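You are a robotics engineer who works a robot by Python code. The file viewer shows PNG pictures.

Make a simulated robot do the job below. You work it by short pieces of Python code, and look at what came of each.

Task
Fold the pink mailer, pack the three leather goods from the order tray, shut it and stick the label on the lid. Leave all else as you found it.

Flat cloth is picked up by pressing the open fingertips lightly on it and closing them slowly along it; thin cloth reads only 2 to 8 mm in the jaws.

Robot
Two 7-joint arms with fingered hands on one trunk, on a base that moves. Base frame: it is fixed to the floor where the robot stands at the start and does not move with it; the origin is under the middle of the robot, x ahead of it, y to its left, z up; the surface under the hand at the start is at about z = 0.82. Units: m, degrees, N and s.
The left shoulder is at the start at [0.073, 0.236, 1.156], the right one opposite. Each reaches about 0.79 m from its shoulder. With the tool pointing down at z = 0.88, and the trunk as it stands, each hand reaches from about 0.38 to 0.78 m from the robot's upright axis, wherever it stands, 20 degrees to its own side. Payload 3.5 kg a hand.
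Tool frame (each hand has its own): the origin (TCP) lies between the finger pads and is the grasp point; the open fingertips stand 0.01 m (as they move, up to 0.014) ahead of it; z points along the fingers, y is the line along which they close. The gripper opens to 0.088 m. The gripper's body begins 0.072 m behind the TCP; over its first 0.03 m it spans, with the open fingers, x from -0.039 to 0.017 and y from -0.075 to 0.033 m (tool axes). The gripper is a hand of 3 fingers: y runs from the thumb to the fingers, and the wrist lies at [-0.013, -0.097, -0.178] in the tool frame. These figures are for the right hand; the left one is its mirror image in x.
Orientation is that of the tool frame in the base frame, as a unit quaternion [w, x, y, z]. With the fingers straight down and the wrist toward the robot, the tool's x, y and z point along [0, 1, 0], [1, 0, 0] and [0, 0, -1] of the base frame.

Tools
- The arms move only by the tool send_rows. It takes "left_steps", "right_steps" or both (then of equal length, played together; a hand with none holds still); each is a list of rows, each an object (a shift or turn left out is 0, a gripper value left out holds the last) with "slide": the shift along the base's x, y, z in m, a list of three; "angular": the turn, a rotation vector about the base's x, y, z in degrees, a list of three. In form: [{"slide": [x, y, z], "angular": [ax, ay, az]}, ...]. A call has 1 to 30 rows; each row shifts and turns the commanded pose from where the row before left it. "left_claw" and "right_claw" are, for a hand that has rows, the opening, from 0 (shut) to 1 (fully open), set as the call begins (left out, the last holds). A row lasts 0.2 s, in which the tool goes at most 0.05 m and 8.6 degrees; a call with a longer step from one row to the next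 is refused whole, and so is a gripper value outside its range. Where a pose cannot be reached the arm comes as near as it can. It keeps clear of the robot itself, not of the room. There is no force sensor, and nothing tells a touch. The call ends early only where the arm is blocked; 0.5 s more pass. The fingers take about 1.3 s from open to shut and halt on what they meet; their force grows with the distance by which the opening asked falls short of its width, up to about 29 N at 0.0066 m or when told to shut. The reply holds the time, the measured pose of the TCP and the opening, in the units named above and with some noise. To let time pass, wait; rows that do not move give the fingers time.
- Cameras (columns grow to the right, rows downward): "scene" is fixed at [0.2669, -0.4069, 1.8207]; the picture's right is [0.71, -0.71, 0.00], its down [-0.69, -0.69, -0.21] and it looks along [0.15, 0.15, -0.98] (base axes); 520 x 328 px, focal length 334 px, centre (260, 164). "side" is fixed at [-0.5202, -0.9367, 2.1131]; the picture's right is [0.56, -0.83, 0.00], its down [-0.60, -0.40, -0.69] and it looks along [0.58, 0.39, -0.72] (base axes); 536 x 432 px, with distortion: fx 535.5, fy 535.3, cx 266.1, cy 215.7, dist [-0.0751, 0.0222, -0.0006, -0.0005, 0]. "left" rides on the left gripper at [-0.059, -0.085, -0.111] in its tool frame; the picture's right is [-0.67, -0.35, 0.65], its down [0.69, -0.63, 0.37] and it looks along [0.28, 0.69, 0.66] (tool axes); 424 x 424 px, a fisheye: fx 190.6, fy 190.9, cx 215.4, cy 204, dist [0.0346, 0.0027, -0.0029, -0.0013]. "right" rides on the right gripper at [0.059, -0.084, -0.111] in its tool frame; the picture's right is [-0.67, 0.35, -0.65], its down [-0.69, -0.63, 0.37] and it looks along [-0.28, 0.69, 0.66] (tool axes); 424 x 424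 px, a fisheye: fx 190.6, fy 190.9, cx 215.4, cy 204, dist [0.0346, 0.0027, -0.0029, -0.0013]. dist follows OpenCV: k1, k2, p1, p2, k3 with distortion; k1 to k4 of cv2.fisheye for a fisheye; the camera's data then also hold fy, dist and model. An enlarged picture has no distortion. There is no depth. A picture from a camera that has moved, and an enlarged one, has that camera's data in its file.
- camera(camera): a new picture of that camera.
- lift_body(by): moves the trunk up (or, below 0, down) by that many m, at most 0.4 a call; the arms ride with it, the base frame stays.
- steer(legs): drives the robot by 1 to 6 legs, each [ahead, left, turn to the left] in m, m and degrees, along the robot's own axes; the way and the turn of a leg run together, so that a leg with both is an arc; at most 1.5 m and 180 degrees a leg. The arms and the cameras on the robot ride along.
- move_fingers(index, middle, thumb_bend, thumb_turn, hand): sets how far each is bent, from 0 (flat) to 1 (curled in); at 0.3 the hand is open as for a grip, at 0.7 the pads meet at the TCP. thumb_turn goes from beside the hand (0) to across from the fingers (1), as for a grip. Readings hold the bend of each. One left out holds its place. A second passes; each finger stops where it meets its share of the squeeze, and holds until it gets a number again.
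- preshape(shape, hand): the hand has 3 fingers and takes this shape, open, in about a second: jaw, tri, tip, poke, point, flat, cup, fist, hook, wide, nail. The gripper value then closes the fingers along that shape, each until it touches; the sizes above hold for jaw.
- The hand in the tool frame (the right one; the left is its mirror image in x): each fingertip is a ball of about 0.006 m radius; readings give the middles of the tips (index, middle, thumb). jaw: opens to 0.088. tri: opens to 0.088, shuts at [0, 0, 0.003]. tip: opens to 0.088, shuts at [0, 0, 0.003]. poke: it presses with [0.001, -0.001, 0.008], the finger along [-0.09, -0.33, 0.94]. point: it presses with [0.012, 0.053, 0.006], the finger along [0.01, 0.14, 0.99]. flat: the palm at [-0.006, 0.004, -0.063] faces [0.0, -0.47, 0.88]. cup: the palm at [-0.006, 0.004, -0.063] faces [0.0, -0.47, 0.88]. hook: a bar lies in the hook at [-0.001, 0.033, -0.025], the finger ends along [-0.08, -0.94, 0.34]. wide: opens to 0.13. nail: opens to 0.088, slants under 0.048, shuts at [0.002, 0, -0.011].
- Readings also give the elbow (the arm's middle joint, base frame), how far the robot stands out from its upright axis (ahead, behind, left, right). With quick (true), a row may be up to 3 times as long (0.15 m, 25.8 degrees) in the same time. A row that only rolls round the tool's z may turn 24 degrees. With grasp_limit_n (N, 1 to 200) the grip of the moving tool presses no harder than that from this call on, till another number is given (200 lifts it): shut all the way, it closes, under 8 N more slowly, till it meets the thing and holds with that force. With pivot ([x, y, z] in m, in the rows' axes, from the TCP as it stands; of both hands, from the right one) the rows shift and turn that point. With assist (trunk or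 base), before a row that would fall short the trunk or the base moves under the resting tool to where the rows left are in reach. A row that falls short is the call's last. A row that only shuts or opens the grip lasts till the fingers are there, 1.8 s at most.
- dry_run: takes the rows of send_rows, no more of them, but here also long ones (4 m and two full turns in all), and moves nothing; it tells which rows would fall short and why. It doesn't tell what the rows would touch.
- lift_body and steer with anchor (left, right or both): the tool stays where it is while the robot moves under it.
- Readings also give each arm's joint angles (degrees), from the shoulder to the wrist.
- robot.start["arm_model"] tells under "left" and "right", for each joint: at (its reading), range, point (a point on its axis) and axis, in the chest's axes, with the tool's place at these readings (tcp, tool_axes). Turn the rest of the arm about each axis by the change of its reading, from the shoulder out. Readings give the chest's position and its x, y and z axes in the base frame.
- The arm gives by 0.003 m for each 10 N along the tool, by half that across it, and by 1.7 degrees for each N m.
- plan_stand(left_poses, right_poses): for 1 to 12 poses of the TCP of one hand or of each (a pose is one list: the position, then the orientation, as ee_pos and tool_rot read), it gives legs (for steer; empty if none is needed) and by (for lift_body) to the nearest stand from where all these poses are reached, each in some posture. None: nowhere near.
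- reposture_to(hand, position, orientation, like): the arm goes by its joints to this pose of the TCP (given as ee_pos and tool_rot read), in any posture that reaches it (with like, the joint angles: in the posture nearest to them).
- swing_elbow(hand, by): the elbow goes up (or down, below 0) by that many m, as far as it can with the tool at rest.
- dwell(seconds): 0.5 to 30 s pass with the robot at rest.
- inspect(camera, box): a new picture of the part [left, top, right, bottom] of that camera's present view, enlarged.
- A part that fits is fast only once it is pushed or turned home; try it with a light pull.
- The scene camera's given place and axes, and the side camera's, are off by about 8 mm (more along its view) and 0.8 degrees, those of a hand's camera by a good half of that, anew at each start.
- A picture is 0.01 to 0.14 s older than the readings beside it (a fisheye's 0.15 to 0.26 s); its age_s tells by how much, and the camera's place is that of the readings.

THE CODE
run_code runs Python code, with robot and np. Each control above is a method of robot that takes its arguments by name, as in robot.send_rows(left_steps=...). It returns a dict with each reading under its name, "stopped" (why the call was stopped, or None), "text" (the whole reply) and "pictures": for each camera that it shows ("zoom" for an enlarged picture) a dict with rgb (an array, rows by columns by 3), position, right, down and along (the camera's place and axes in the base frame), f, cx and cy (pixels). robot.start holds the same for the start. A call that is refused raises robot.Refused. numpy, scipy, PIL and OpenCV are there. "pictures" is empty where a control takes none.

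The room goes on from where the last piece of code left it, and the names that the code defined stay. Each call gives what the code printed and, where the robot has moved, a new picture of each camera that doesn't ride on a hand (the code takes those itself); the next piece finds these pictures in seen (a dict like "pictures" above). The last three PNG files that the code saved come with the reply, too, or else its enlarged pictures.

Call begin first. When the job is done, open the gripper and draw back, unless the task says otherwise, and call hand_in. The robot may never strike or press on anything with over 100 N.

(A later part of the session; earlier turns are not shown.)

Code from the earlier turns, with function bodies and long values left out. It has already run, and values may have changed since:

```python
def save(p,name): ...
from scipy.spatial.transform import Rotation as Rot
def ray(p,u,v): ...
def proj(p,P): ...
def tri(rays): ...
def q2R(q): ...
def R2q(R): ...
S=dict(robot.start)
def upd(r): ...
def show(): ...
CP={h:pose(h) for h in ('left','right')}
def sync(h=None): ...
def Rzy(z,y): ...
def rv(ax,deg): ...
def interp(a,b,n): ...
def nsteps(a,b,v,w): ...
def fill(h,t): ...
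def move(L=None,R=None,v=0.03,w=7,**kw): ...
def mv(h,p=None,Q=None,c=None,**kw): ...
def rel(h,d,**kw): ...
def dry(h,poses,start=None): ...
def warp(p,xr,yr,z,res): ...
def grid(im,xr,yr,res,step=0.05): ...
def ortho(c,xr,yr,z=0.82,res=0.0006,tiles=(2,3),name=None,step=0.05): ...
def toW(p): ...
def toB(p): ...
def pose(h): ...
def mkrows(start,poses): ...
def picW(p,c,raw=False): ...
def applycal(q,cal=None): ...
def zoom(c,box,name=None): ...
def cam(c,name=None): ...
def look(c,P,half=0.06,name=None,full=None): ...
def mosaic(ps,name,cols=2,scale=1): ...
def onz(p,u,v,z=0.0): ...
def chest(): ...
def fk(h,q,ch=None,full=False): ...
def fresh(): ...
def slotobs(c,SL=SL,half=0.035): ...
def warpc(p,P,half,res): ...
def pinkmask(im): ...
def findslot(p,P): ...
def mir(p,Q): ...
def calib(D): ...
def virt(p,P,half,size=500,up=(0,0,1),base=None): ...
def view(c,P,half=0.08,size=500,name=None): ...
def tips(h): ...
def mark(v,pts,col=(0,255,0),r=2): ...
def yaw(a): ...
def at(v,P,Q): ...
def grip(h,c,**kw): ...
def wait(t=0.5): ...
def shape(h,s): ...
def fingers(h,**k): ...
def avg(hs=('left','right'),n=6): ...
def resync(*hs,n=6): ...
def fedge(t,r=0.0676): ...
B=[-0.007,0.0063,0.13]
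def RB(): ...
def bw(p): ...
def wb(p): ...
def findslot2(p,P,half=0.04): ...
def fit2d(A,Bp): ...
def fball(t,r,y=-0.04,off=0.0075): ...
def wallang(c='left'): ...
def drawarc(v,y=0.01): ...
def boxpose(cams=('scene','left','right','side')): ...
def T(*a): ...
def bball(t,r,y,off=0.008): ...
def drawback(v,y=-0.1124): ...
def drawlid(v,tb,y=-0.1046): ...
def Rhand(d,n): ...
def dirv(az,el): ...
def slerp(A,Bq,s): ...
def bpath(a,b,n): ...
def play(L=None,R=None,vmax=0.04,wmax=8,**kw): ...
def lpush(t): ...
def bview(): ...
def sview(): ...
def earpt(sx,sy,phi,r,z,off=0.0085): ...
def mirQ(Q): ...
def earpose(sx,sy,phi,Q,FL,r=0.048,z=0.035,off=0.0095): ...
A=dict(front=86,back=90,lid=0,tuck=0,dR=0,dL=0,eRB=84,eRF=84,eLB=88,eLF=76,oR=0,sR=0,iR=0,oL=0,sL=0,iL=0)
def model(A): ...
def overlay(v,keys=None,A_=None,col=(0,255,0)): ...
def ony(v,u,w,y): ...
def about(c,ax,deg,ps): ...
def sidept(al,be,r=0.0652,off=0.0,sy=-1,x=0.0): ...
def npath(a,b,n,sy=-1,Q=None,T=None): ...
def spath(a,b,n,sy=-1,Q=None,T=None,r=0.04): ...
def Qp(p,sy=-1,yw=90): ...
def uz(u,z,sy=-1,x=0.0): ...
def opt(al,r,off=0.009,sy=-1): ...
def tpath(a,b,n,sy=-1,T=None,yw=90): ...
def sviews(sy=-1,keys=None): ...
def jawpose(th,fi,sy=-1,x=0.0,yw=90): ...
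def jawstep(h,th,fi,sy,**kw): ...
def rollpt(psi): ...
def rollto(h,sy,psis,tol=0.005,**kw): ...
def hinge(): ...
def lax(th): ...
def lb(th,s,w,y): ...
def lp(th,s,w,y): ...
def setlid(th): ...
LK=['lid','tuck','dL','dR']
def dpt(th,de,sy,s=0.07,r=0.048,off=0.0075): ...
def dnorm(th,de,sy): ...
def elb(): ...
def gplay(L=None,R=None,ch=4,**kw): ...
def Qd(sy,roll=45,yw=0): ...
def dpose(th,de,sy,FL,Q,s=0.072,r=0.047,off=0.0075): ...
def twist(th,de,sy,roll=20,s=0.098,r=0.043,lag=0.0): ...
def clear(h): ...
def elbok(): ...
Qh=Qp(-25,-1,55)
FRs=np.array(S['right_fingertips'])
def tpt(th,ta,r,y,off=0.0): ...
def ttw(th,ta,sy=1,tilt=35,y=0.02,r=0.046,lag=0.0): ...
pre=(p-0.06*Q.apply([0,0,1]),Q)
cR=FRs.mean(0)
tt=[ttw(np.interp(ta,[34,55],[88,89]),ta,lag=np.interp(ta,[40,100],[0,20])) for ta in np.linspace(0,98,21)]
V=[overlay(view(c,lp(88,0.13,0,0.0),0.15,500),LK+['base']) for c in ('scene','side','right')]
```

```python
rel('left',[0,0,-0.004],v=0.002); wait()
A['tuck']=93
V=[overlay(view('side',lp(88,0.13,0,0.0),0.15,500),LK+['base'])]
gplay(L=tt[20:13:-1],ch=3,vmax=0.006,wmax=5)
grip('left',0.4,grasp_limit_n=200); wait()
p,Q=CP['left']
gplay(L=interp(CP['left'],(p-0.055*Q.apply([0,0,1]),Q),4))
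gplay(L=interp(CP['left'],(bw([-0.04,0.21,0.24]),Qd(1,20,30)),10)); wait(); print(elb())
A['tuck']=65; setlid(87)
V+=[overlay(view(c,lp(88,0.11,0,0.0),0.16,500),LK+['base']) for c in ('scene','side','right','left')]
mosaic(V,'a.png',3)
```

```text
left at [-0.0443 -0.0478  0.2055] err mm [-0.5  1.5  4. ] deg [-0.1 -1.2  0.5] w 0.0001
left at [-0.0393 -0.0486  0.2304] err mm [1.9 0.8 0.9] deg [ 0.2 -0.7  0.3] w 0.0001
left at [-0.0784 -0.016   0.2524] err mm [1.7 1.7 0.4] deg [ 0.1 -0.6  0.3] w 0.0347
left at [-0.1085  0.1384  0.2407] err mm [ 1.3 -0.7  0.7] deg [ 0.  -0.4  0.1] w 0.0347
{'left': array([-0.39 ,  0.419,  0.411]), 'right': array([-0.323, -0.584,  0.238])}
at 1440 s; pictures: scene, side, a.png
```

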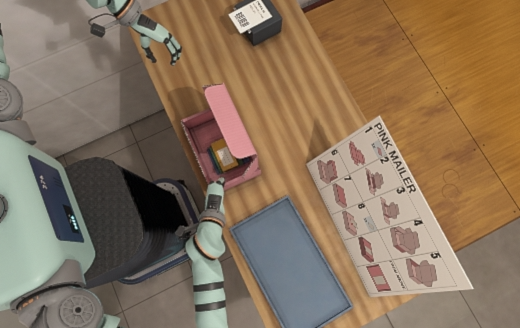

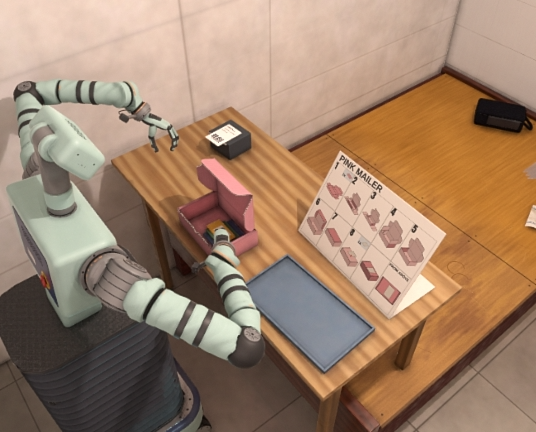

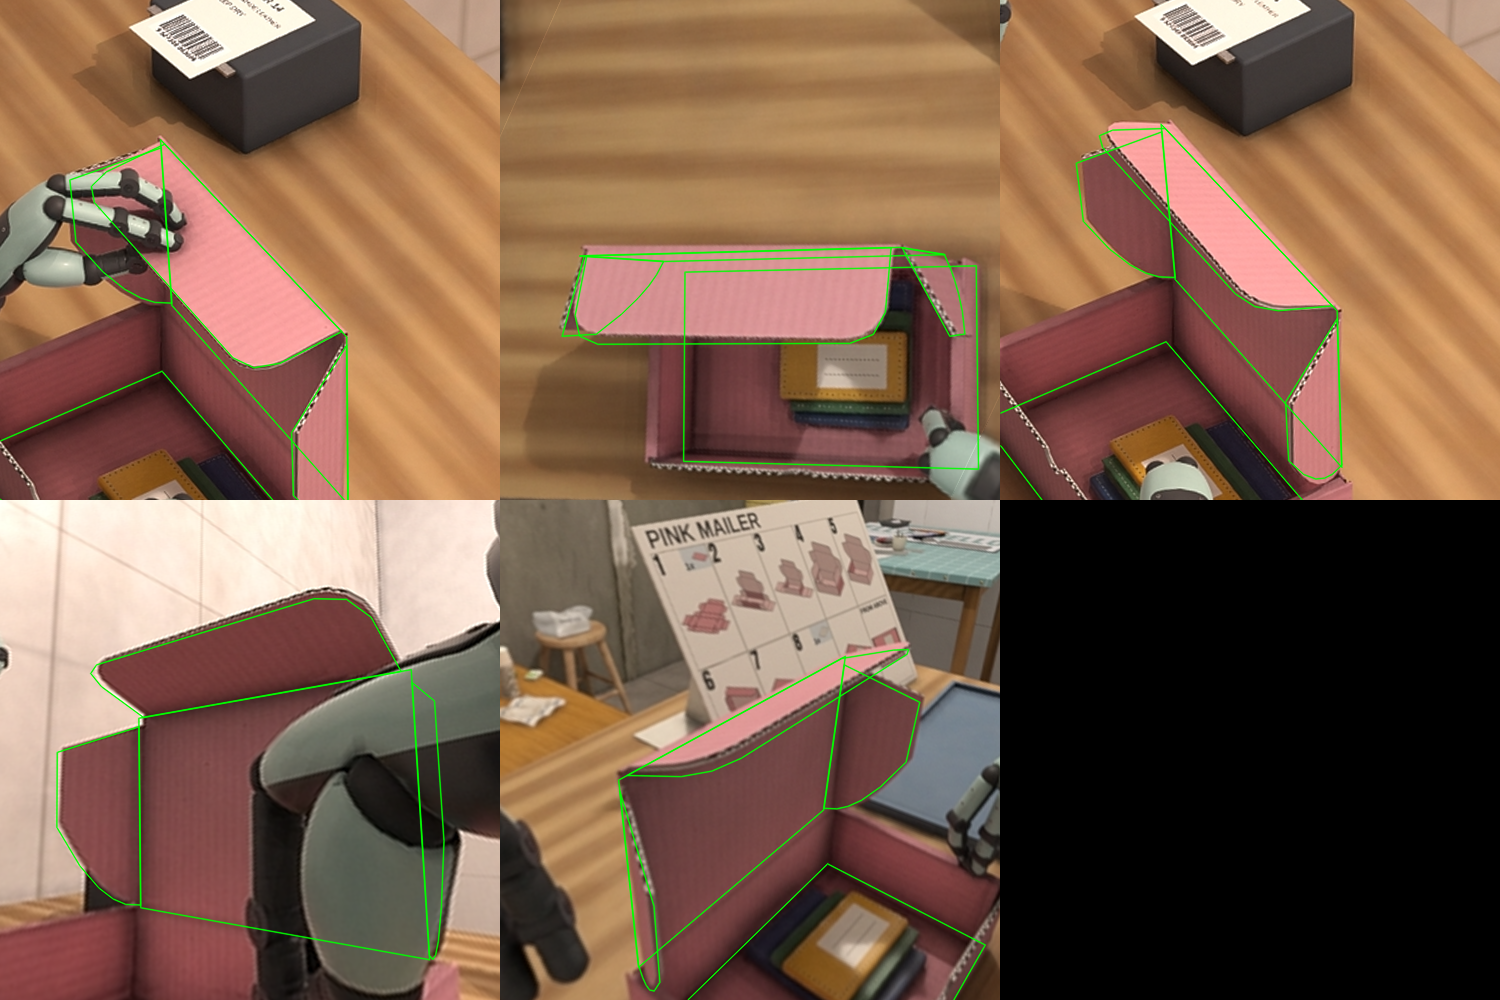

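```python
A['tuck']=62; setlid(87.5)
rel('right',[0,0,0.012],v=0.006,quiet=True); rel('right',[0,-0.03,0.03],quiet=True)
QR=Qd(-1,45,8); QL=Qd(1,45,8)
gplay(L=interp(CP['left'],(bw([0.0,0.19,0.19]),QL),8),R=interp(CP['right'],(bw([0.0,-0.19,0.18]),QR),8),lc=0.55,rc=0.55); wait()
resync('left','right',n=3); print(elb())
FL=np.array(S['left_fingertips'][:2]); FR=np.array(S['right_fingertips'][:2]); print(FL,FR)
def both(th,dl,dr,s=0.094,r=0.044): return dpose(th,dl,1,FL,QL,s=s,r=r),dpose(th,dr,-1,FR,QR,s=s,r=r)
seq=[both(87.5,d+3,d-2) for d in np.linspace(50,93,10)]
cl=[both(th,96,91) for th in np.linspace(87.5,42,20)]
print(dry('left',[a for a,b in seq+cl]).split('\n')[0],dry('right',[b for a,b in seq+cl]).split('\n')[0])
gplay(L=interp(CP['left'],seq[0][0],6),R=interp(CP['right'],seq[0][1],6))
gplay(L=[a for a,b in seq[1:]],R=[b for a,b in seq[1:]],vmax=0.005); wait()
print(wb(tips('left')).round(4),wb(tips('right')).round(4))
A['dL']=A['dR']=92
V=[overlay(view(c,lp(88,0.09,0.03,0.0),0.16,550),LK+['base']) for c in ('scene','side','left','right')]
mosaic(V,'a.png',2)
```

```text
left at [-0.0689  0.1193  0.1922] err mm [0.9 0.3 2.2] deg [ 0.1 -0.2  0.1] w 0.0474
right at [-0.0724 -0.2621  0.1807] err mm [-1.2 -1.1  0.7] deg [ 0.3  0.2 -0. ] w 0.0474
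left resync mm [1.  0.5 2.1] sd [0. 0. 0.]
right resync mm [-1.2 -0.9  0.5] sd [0. 0. 0.]
{'left': array([-0.378,  0.422,  0.376]), 'right': array([-0.349, -0.614,  0.355])}
[[-0.0053  0.0299  0.0029]
 [ 0.0107  0.0304  0.0019]] [[ 0.0044  0.03    0.0041]
 [-0.0093  0.0303  0.0034]]
every row is in reach every row is in reach
left at [-0.055   0.0728  0.164 ] err mm [-0.6 -1.4 -1.4] deg [ 0.1 -0.2  0.1] w 0.0474
right at [-0.0525 -0.218   0.1663] err mm [0.3 0.9 0.1] deg [0.2 0.1 0. ] w 0.0474
left at [-0.0708  0.0457  0.1625] err mm [ 1.4 -0.5 -2.1] deg [ 0.2 -0.3  0.3] w 0.0498
right at [-0.0717 -0.1919  0.1643] err mm [ 0.3  0.5 -1.1] deg [ 0.2  0.1 -0.1] w 0.0487
[[ 0.0285  0.1074  0.1631]
 [ 0.0305  0.1186  0.1532]
 [-0.0318  0.118   0.1593]] [[ 0.0284 -0.1108  0.1645]
 [ 0.0301 -0.1209  0.1553]
 [-0.0313 -0.1224  0.1612]]
at 1453 s; pictures: scene, side, a.png
```

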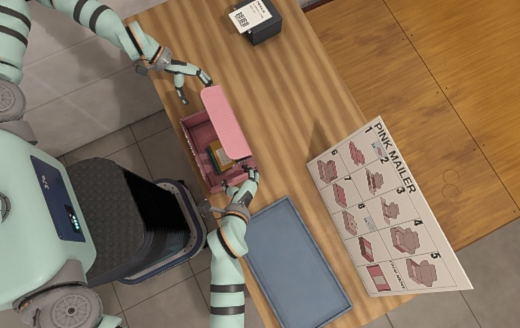

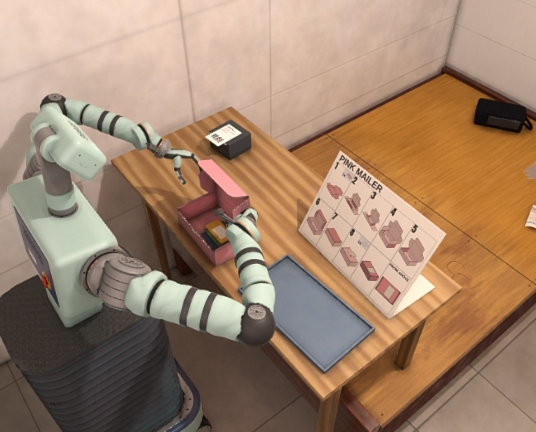

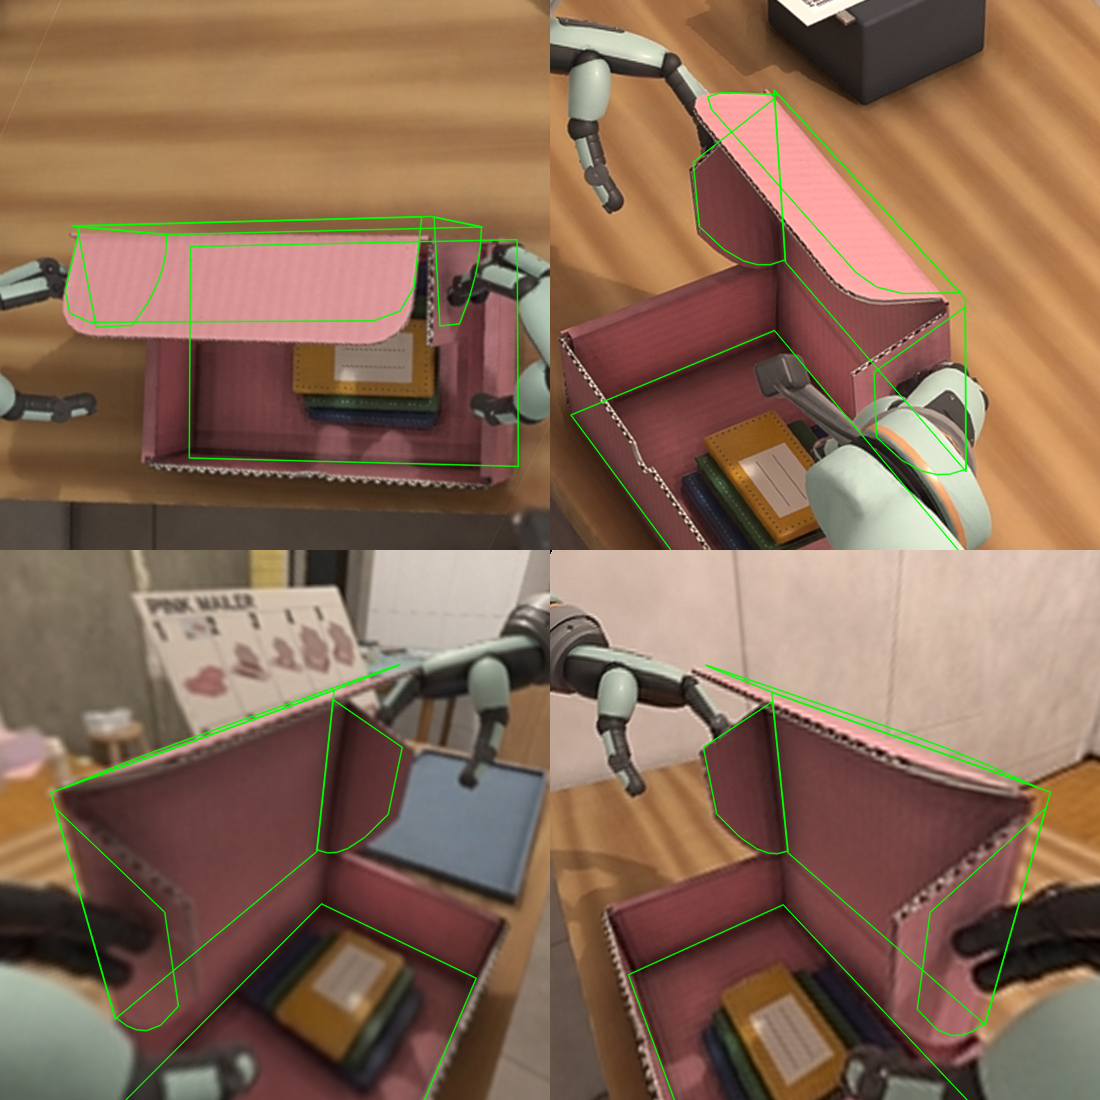

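```python
gplay(L=[a for a,b in cl[1:8]],R=[b for a,b in cl[1:8]],vmax=0.004); wait()
print(wb(tips('left')).round(4),wb(tips('right')).round(4))
B0=list(B); B[:]=[B0[0]-0.003,B0[1],B0[2]-1.3]
setlid(70)
V=[overlay(view(c,lp(70,0.07,0.03,0.0),0.16,550),LK+['base']) for c in ('scene','side')]
V+=[view('right',bw([0.05,0.105,0.08]),0.05,550),view('left',bw([0.05,-0.105,0.08]),0.05,550)]
mosaic(V,'a.png',2)
```

```text
left at [-0.0954  0.0456  0.1459] err mm [ 1.3 -0.8 -0.6] deg [ 0.1 -0.2  0.3] w 0.0489
right at [-0.0959 -0.1913  0.1474] err mm [ 0.5  1.1 -0.2] deg [ 0.2  0.1 -0.1] w 0.0484
[[ 0.0034  0.1065  0.1472]
 [ 0.0057  0.1187  0.1371]
 [-0.0566  0.1182  0.1432]] [[ 0.0032 -0.1104  0.1491]
 [ 0.0055 -0.1203  0.1386]
 [-0.0558 -0.1218  0.1445]]
at 1456 s; pictures: scene, side, a.png
```

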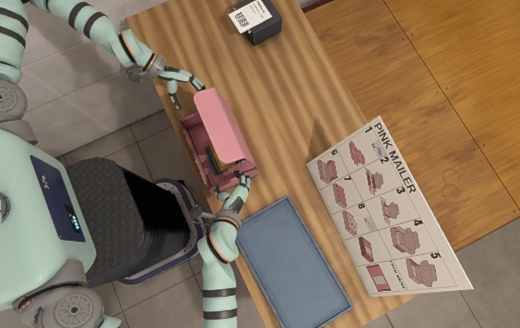

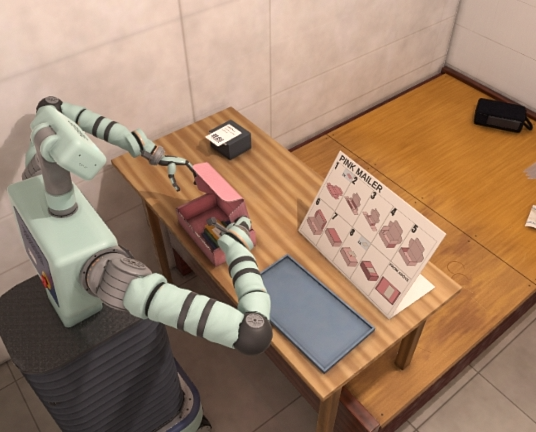

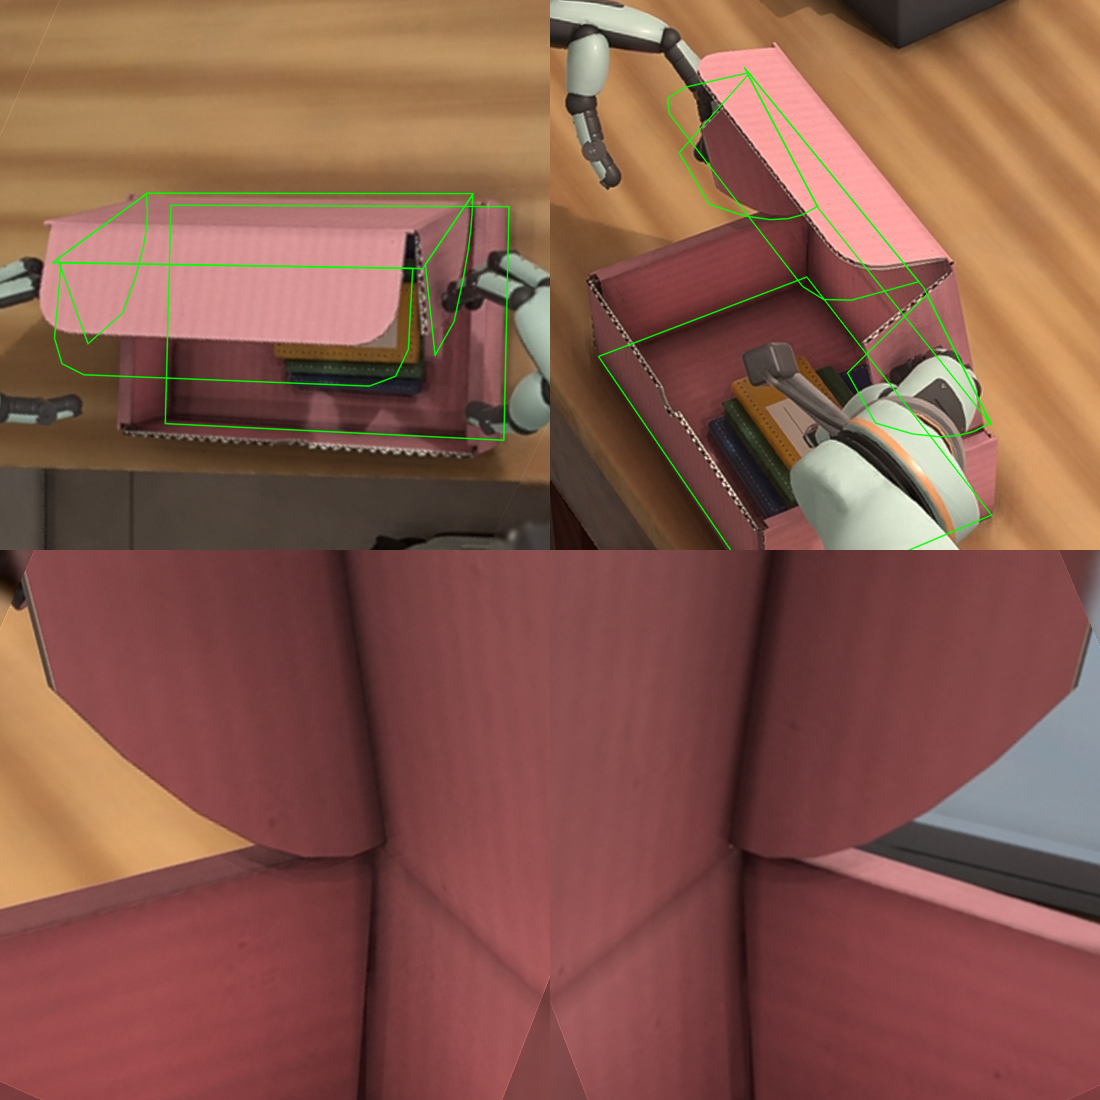

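```python
B[:]=[B0[0]-0.005,B0[1],B0[2]-1.5]; setlid(79)
V=[view('scene',bw([0.065,-0.107,0.072]),0.03,500),view('side',bw([0.065,-0.107,0.072]),0.03,500),view('right',bw([0.065,-0.107,0.072]),0.025,500),
   view('left',bw([0.065,0.107,0.072]),0.025,500),view('right',bw([0.065,0.105,0.072]),0.02,500),view('left',bw([0.065,-0.105,0.072]),0.02,500)]
mosaic(V,'a.png',3)
```

```text
at 1456 s; pictures: a.png
```

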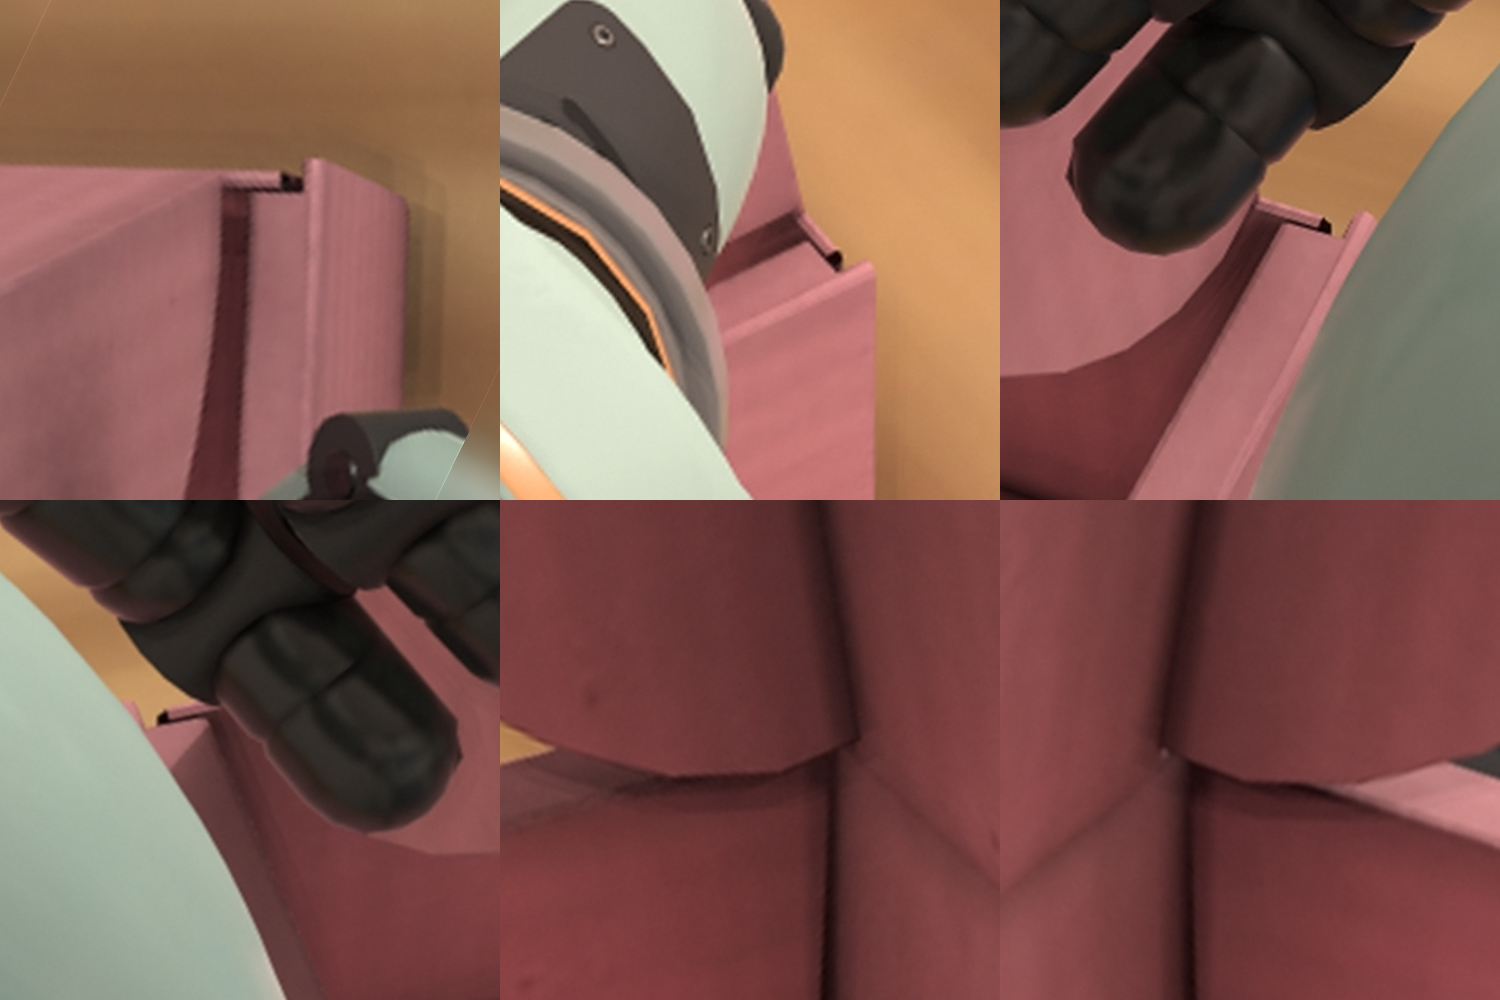

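```python
gplay(L=[a for a,b in cl[6:1:-1]],R=[b for a,b in cl[6:1:-1]],vmax=0.005)
gplay(L=interp(CP['left'],(CP['left'][0]+[0.006,0.04,0.005],QL),6),R=interp(CP['right'],(CP['right'][0]+[0.006,-0.04,0.005],QR),6),vmax=0.008)
gplay(L=interp(CP['left'],(CP['left'][0]+[0.0,0.04,0.02],QL),2),R=interp(CP['right'],(CP['right'][0]+[0.0,-0.04,0.02],QR),2),lc=0.5,rc=0.5); wait()
setlid(87); A['dL']=A['dR']=65
V=[overlay(view(c,lp(88,0.07,0.04,0.0),0.16,550),LK+['base','front','oL','oR']) for c in ('scene','side','left','right')]
mosaic(V,'a.png',2)
print(S['left_fingertips'],S['right_fingertips'])
```

```text
left at [-0.0798  0.0442  0.1588] err mm [-0.  -2.1 -1.4] deg [ 0.1 -0.2  0.1] w 0.0479
right at [-0.0778 -0.1919  0.1607] err mm [ 1.7  0.6 -0.4] deg [ 0.2  0.1 -0.1] w 0.0484
left at [-0.0731  0.0876  0.1629] err mm [ 0.6  1.3 -2.3] deg [ 0.1 -0.2  0.1] w 0.048
right at [-0.0736 -0.2312  0.1664] err mm [-0.1  1.2  0.3] deg [0.2 0.1 0. ] w 0.0489
left at [-0.0756  0.1266  0.1857] err mm [-1.8  0.3  0.5] deg [ 0.1 -0.2  0.1] w 0.0427
right at [-0.0712 -0.2701  0.1858] err mm [ 2.3  2.3 -0.3] deg [0.2 0.1 0. ] w 0.0423
[[-0.0051, 0.0285, 0.0027], [0.0089, 0.0277, 0.0027], [0.0005, -0.0272, 0.0029]] [[0.0044, 0.0278, 0.0024], [-0.0093, 0.0284, 0.0027], [0.0003, -0.0286, 0.0033]]
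at 1462 s; pictures: scene, side, a.png
```

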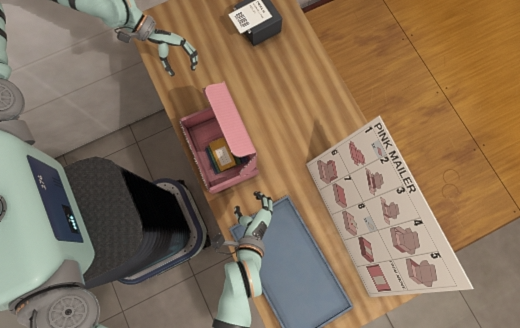

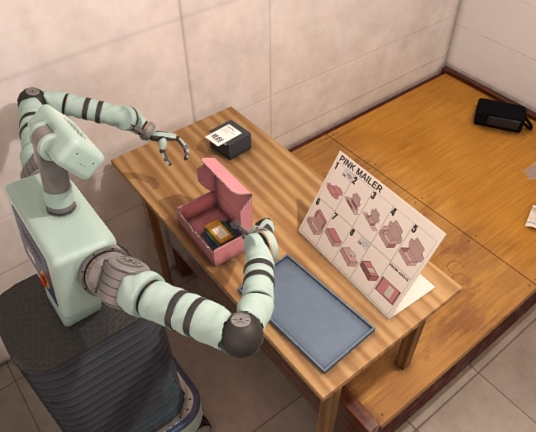

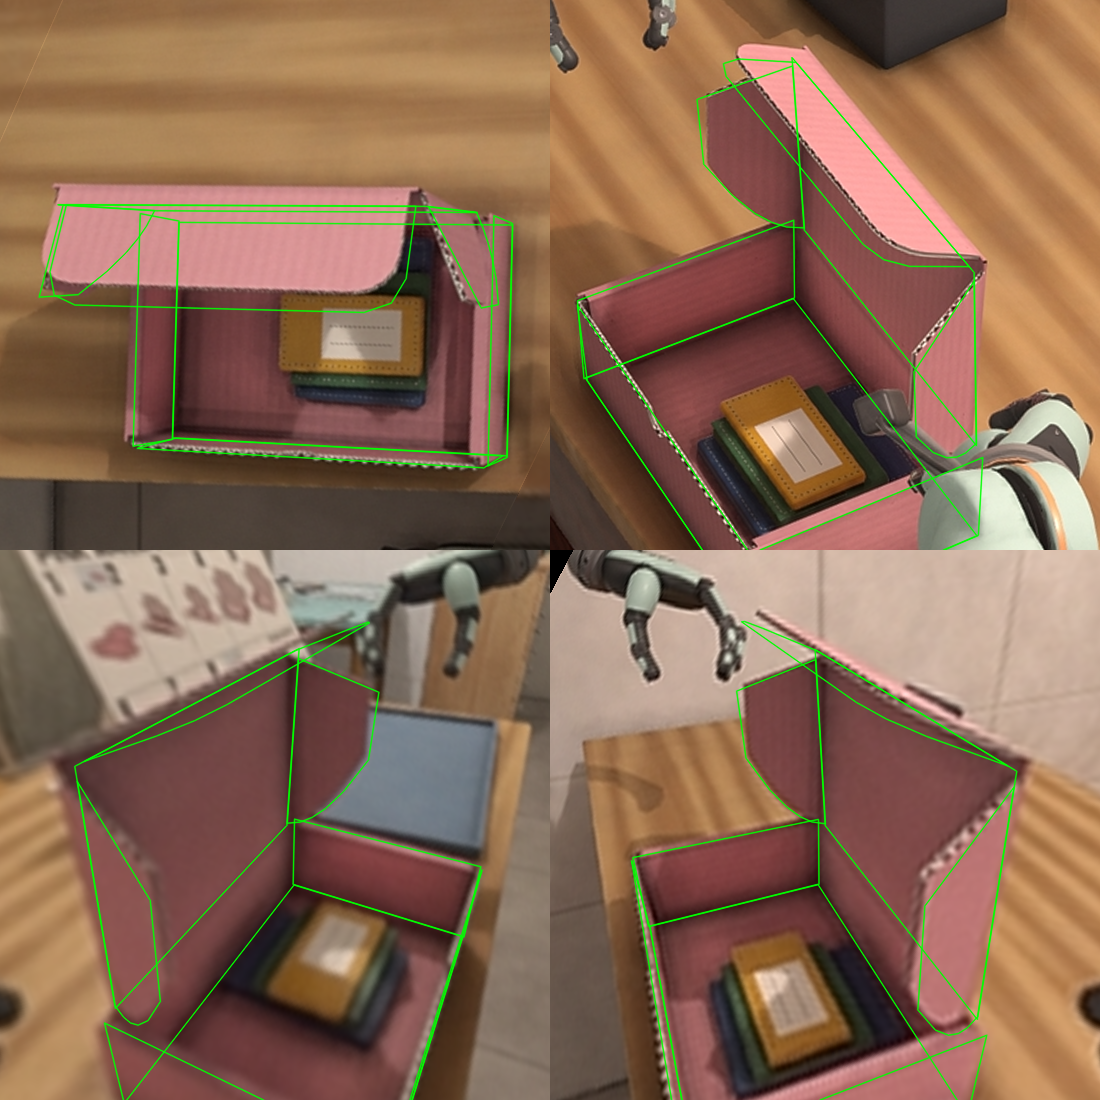

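```python
B[:]=[-0.0755,-0.070,-1.6]; setlid(90.5); A['dL']=A['dR']=68
def cj(th,sy,ty,wf=-0.0105,st=0.098,wt=0.038,lean=32):
    h='left' if sy>0 else 'right'
    t=lb(th,st,wt,sy*0.112); f=lb(th,st+0.015,wf,sy*0.087)
    y=(f-t)/np.linalg.norm(f-t); es,ew=lax(th)
    z=-es*np.cos(np.radians(lean))-np.array([0,sy,0])*np.sin(np.radians(lean)); z-=y*(z@y); z/=np.linalg.norm(z)
    Q=RB()*Rot.from_matrix(np.array([np.cross(y,z),y,z]).T)
    return at(TT[h],lp(th,st,wt,sy*ty),Q)
print(np.linalg.norm(lb(90,0.098,0.038,0.112)-lb(90,0.113,-0.0105,0.087)))
TT={h:np.array(S[h+'_fingertips'][2]) for h in ('left','right')}
for h,sy in (('left',1),('right',-1)):
    p,Q=cj(90,sy,0.112); print(h,[wb(p+Q.apply(t)).round(4) for t in S[h+'_fingertips']],lb(90,0.113,0,0).round(4))
    print(dry(h,[cj(90,sy,0.17),cj(90,sy,0.11)]+[cj(th,sy,0.11) for th in np.linspace(88,40,13)]).split('\n')[0])
gplay(L=interp(CP['left'],cj(90.5,1,0.175),6),R=interp(CP['right'],cj(90.5,-1,0.175),6)); wait(); resync('left','right',n=3)
gplay(L=interp(CP['left'],cj(90.5,1,0.135),4),R=interp(CP['right'],cj(90.5,-1,0.135),4)); wait(); print(elb())
V=[overlay(view(c,lp(88,0.09,0.02,0.0),0.17,550),LK) for c in ('scene','side','left','right')]
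mosaic(V,'a.png',2)
```

```text
0.056588426378544936
left [array([0.0838, 0.0834, 0.1845]), array([0.0903, 0.094 , 0.1779]), array([0.0389, 0.112 , 0.167 ])] [0.0769 0.     0.182 ]
every row is in reach
right [array([ 0.0852, -0.0846,  0.1846]), array([ 0.0928, -0.0941,  0.1783]), array([ 0.0389, -0.112 ,  0.167 ])] [0.0769 0.     0.182 ]
every row is in reach
left at [-0.0072  0.091   0.1744] err mm [ 0.8 -1.3 -2.7] deg [-0.3  0.   0. ] w 0.0434
right at [-0.0162 -0.2343  0.1772] err mm [-0.7  1.8 -0.2] deg [-0.1 -0.2  0.1] w 0.0433
left resync mm [ 1.1 -1.4 -2.8] sd [0. 0. 0.]
right resync mm [-0.5  1.9 -0.3] sd [0. 0. 0.]
left at [-0.0092  0.0539  0.1776] err mm [-0.1  1.6  0.5] deg [ 0.1 -0.1 -0.1] w 0.0434
right at [-0.0118 -0.1955  0.1777] err mm [2.6 0.6 0.3] deg [-0.1  0.1  0.2] w 0.0433
{'left': array([-0.3  ,  0.386,  0.333]), 'right': array([-0.273, -0.563,  0.322])}
at 1469 s; pictures: scene, side, a.png
```

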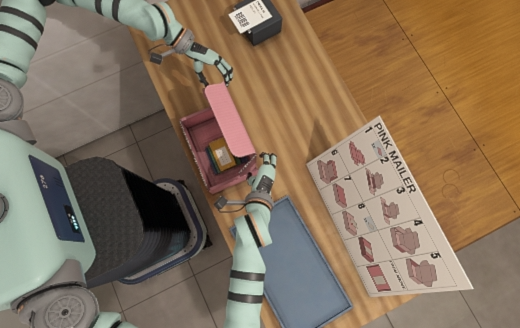

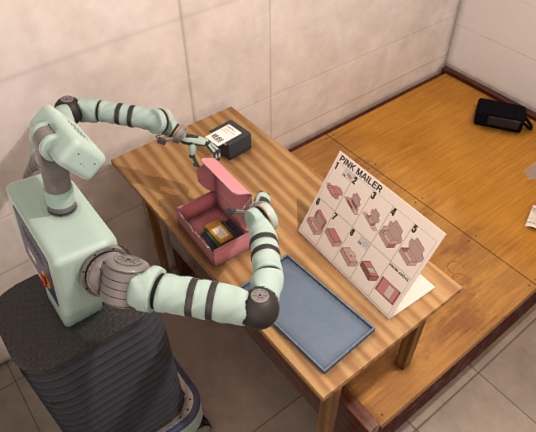

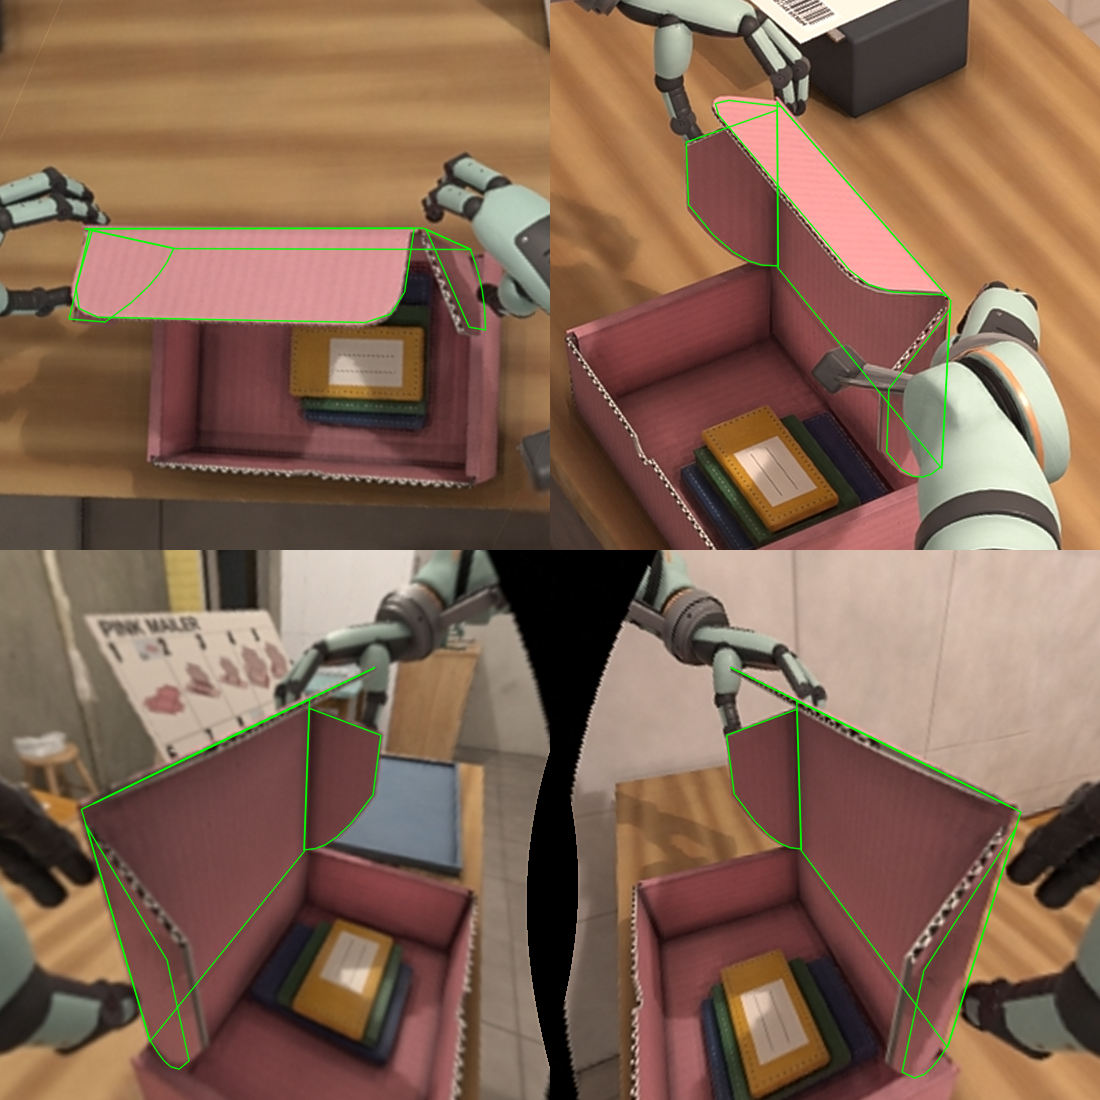

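```python
gplay(L=interp(CP['left'],cj(91,1,0.111),6),R=interp(CP['right'],cj(91,-1,0.112),6),vmax=0.004); wait()
print(wb(tips('left')).round(4),wb(tips('right')).round(4))
A['dL']=A['dR']=90; setlid(90)
V=[overlay(view(c,lp(88,0.09,0.02,0.0),0.15,550),LK+['base']) for c in ('scene','side','left','right')]
mosaic(V,'a.png',2)
```

```text
left at [-0.0096  0.0286  0.1773] err mm [-0.8  0.3  0.1] deg [ 0.5 -0.1 -0.1] w 0.0442
right at [-0.0117 -0.1746  0.177 ] err mm [ 1.1 -1.5 -0.5] deg [0.  0.  0.2] w 0.0438
[[0.0849 0.0827 0.1843]
 [0.0913 0.0932 0.1777]
 [0.038  0.1128 0.168 ]] [[ 0.0882 -0.086   0.1841]
 [ 0.0957 -0.0955  0.1777]
 [ 0.0421 -0.1145  0.1669]]
at 1473 s; pictures: scene, side, a.png
```

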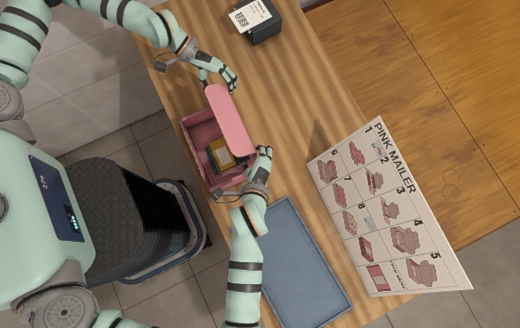

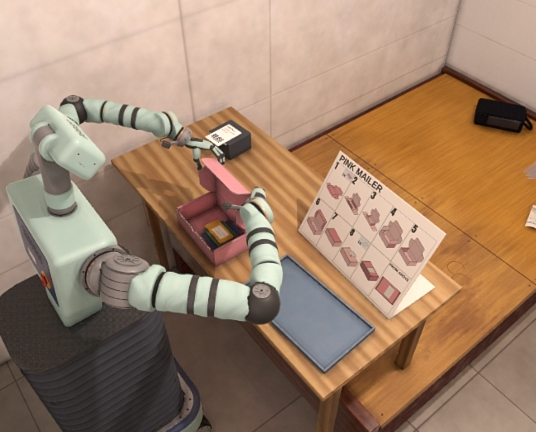

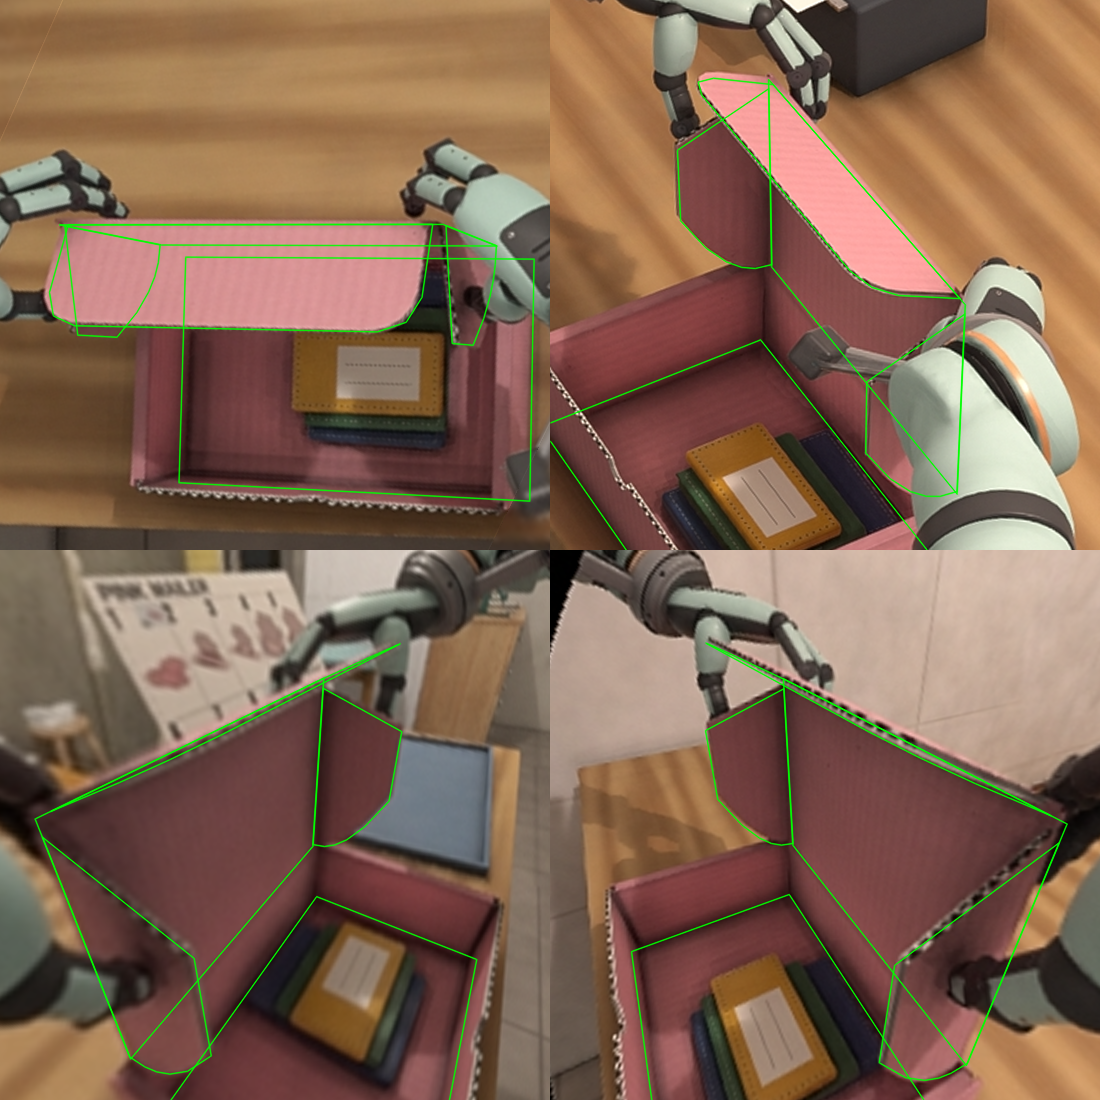

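```python
ths=np.linspace(90,72,9)
gplay(L=[cj(th,1,0.1093) for th in ths],R=[cj(th,-1,0.1105) for th in ths],vmax=0.004); wait()
print(wb(tips('left')).round(4),wb(tips('right')).round(4))
setlid(74)
V=[overlay(view(c,lp(74,0.06,0.03,0.0),0.16,550),LK+['base','front']) for c in ('scene','side','left','right')]
mosaic(V,'a.png',2)
```

```text
left at [-0.0434  0.0293  0.1696] err mm [-0.   1.7  2.6] deg [ 0.2 -0.2 -0. ] w 0.0442
right at [-0.0467 -0.1715  0.168 ] err mm [ 0.8 -0.9  0.1] deg [-0.2  0.4 -0.2] w 0.0441
[[0.0468 0.0815 0.1828]
 [0.056  0.0932 0.1794]
 [0.0088 0.1111 0.1522]] [[ 0.0502 -0.0838  0.1812]
 [ 0.0593 -0.0934  0.1775]
 [ 0.0108 -0.1121  0.1514]]
at 1478 s; pictures: scene, side, a.png
```

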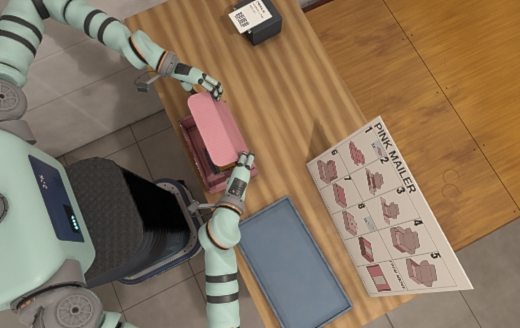

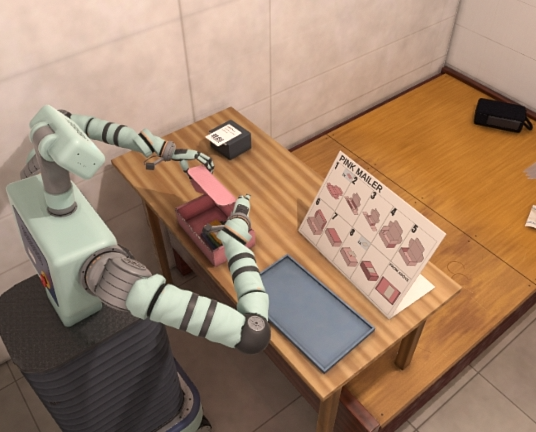

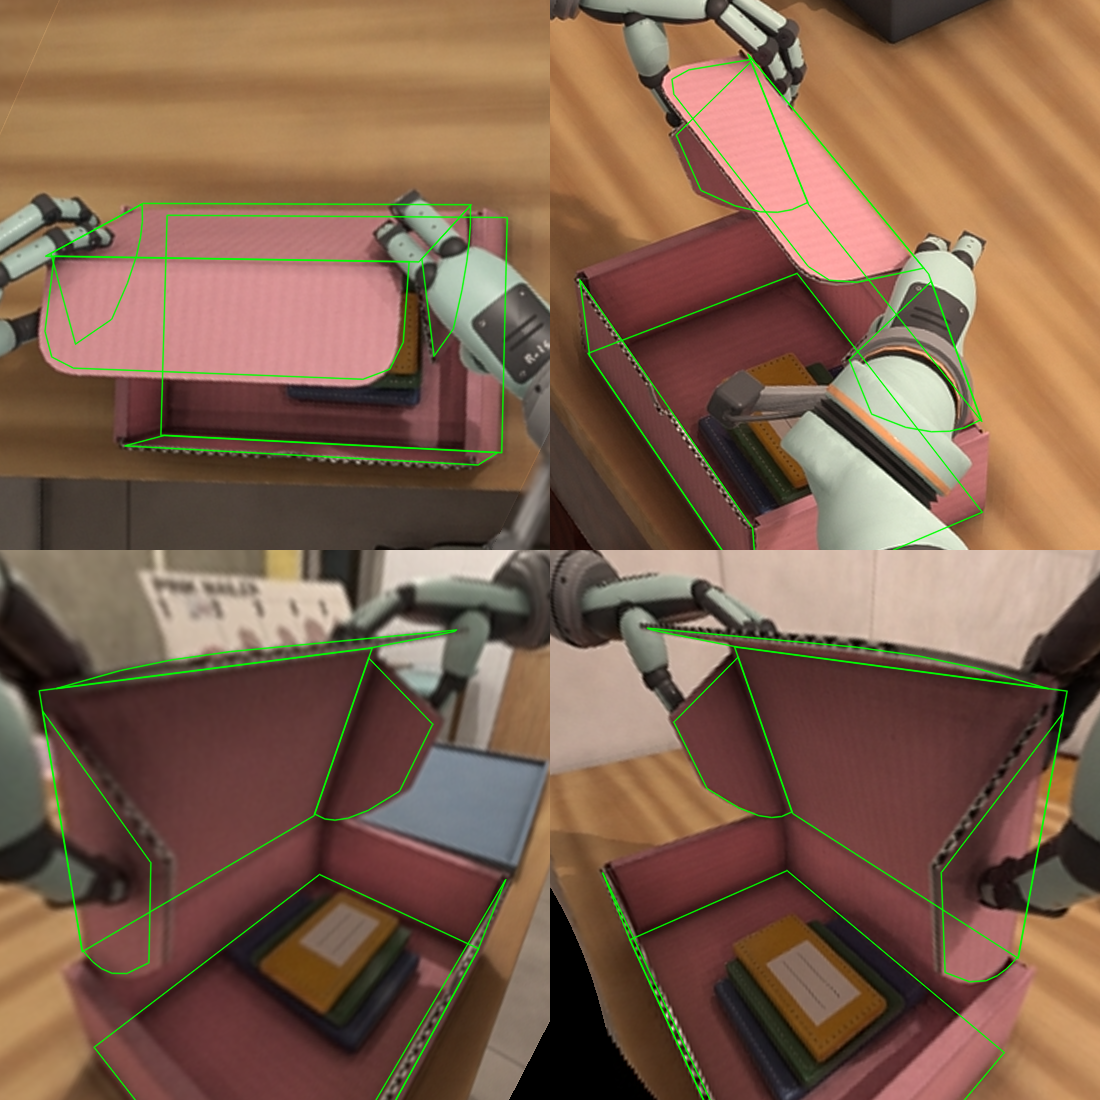

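```python
ths=np.linspace(70,56,8)
gplay(L=[cj(th,1,0.1098) for th in ths],R=[cj(th,-1,0.111) for th in ths],vmax=0.005); wait()
setlid(57)
V=[overlay(view(c,lp(57,0.06,0.03,0.0),0.16,450),LK+['base','front']) for c in ('side','left','right')]
e=[(pose(h)[0]-CP[h][0]) for h in ('left','right')]
if max(np.linalg.norm(x) for x in e)<0.006:
    ths=np.linspace(54,40,8)
    gplay(L=[cj(th,1,0.1105) for th in ths],R=[cj(th,-1,0.1117) for th in ths],vmax=0.005); wait()
    setlid(41)
    V+=[overlay(view(c,lp(41,0.07,0.03,0.0),0.16,450),LK+['base','front']) for c in ('side','left','right')]
print(elb())
mosaic(V,'a.png',3)
```

```text
left at [-0.07    0.0298  0.151 ] err mm [-1.5  1.1  0.9] deg [ 0.3 -0.2  0.1] w 0.0442
right at [-0.0731 -0.1714  0.1523] err mm [-0.2 -1.   1. ] deg [-0.1 -0.1  0.2] w 0.0434
left at [-0.0897  0.031   0.1285] err mm [-1.7  1.   1.5] deg [ 0.3 -0.4  0.6] w 0.0439
right at [-0.0922 -0.1712  0.1273] err mm [ 0.7 -0.6 -1.1] deg [ 0.   0.4 -0.1] w 0.0437
{'left': array([-0.445,  0.371,  0.147]), 'right': array([-0.415, -0.537,  0.113])}
at 1485 s; pictures: scene, side, a.png
```

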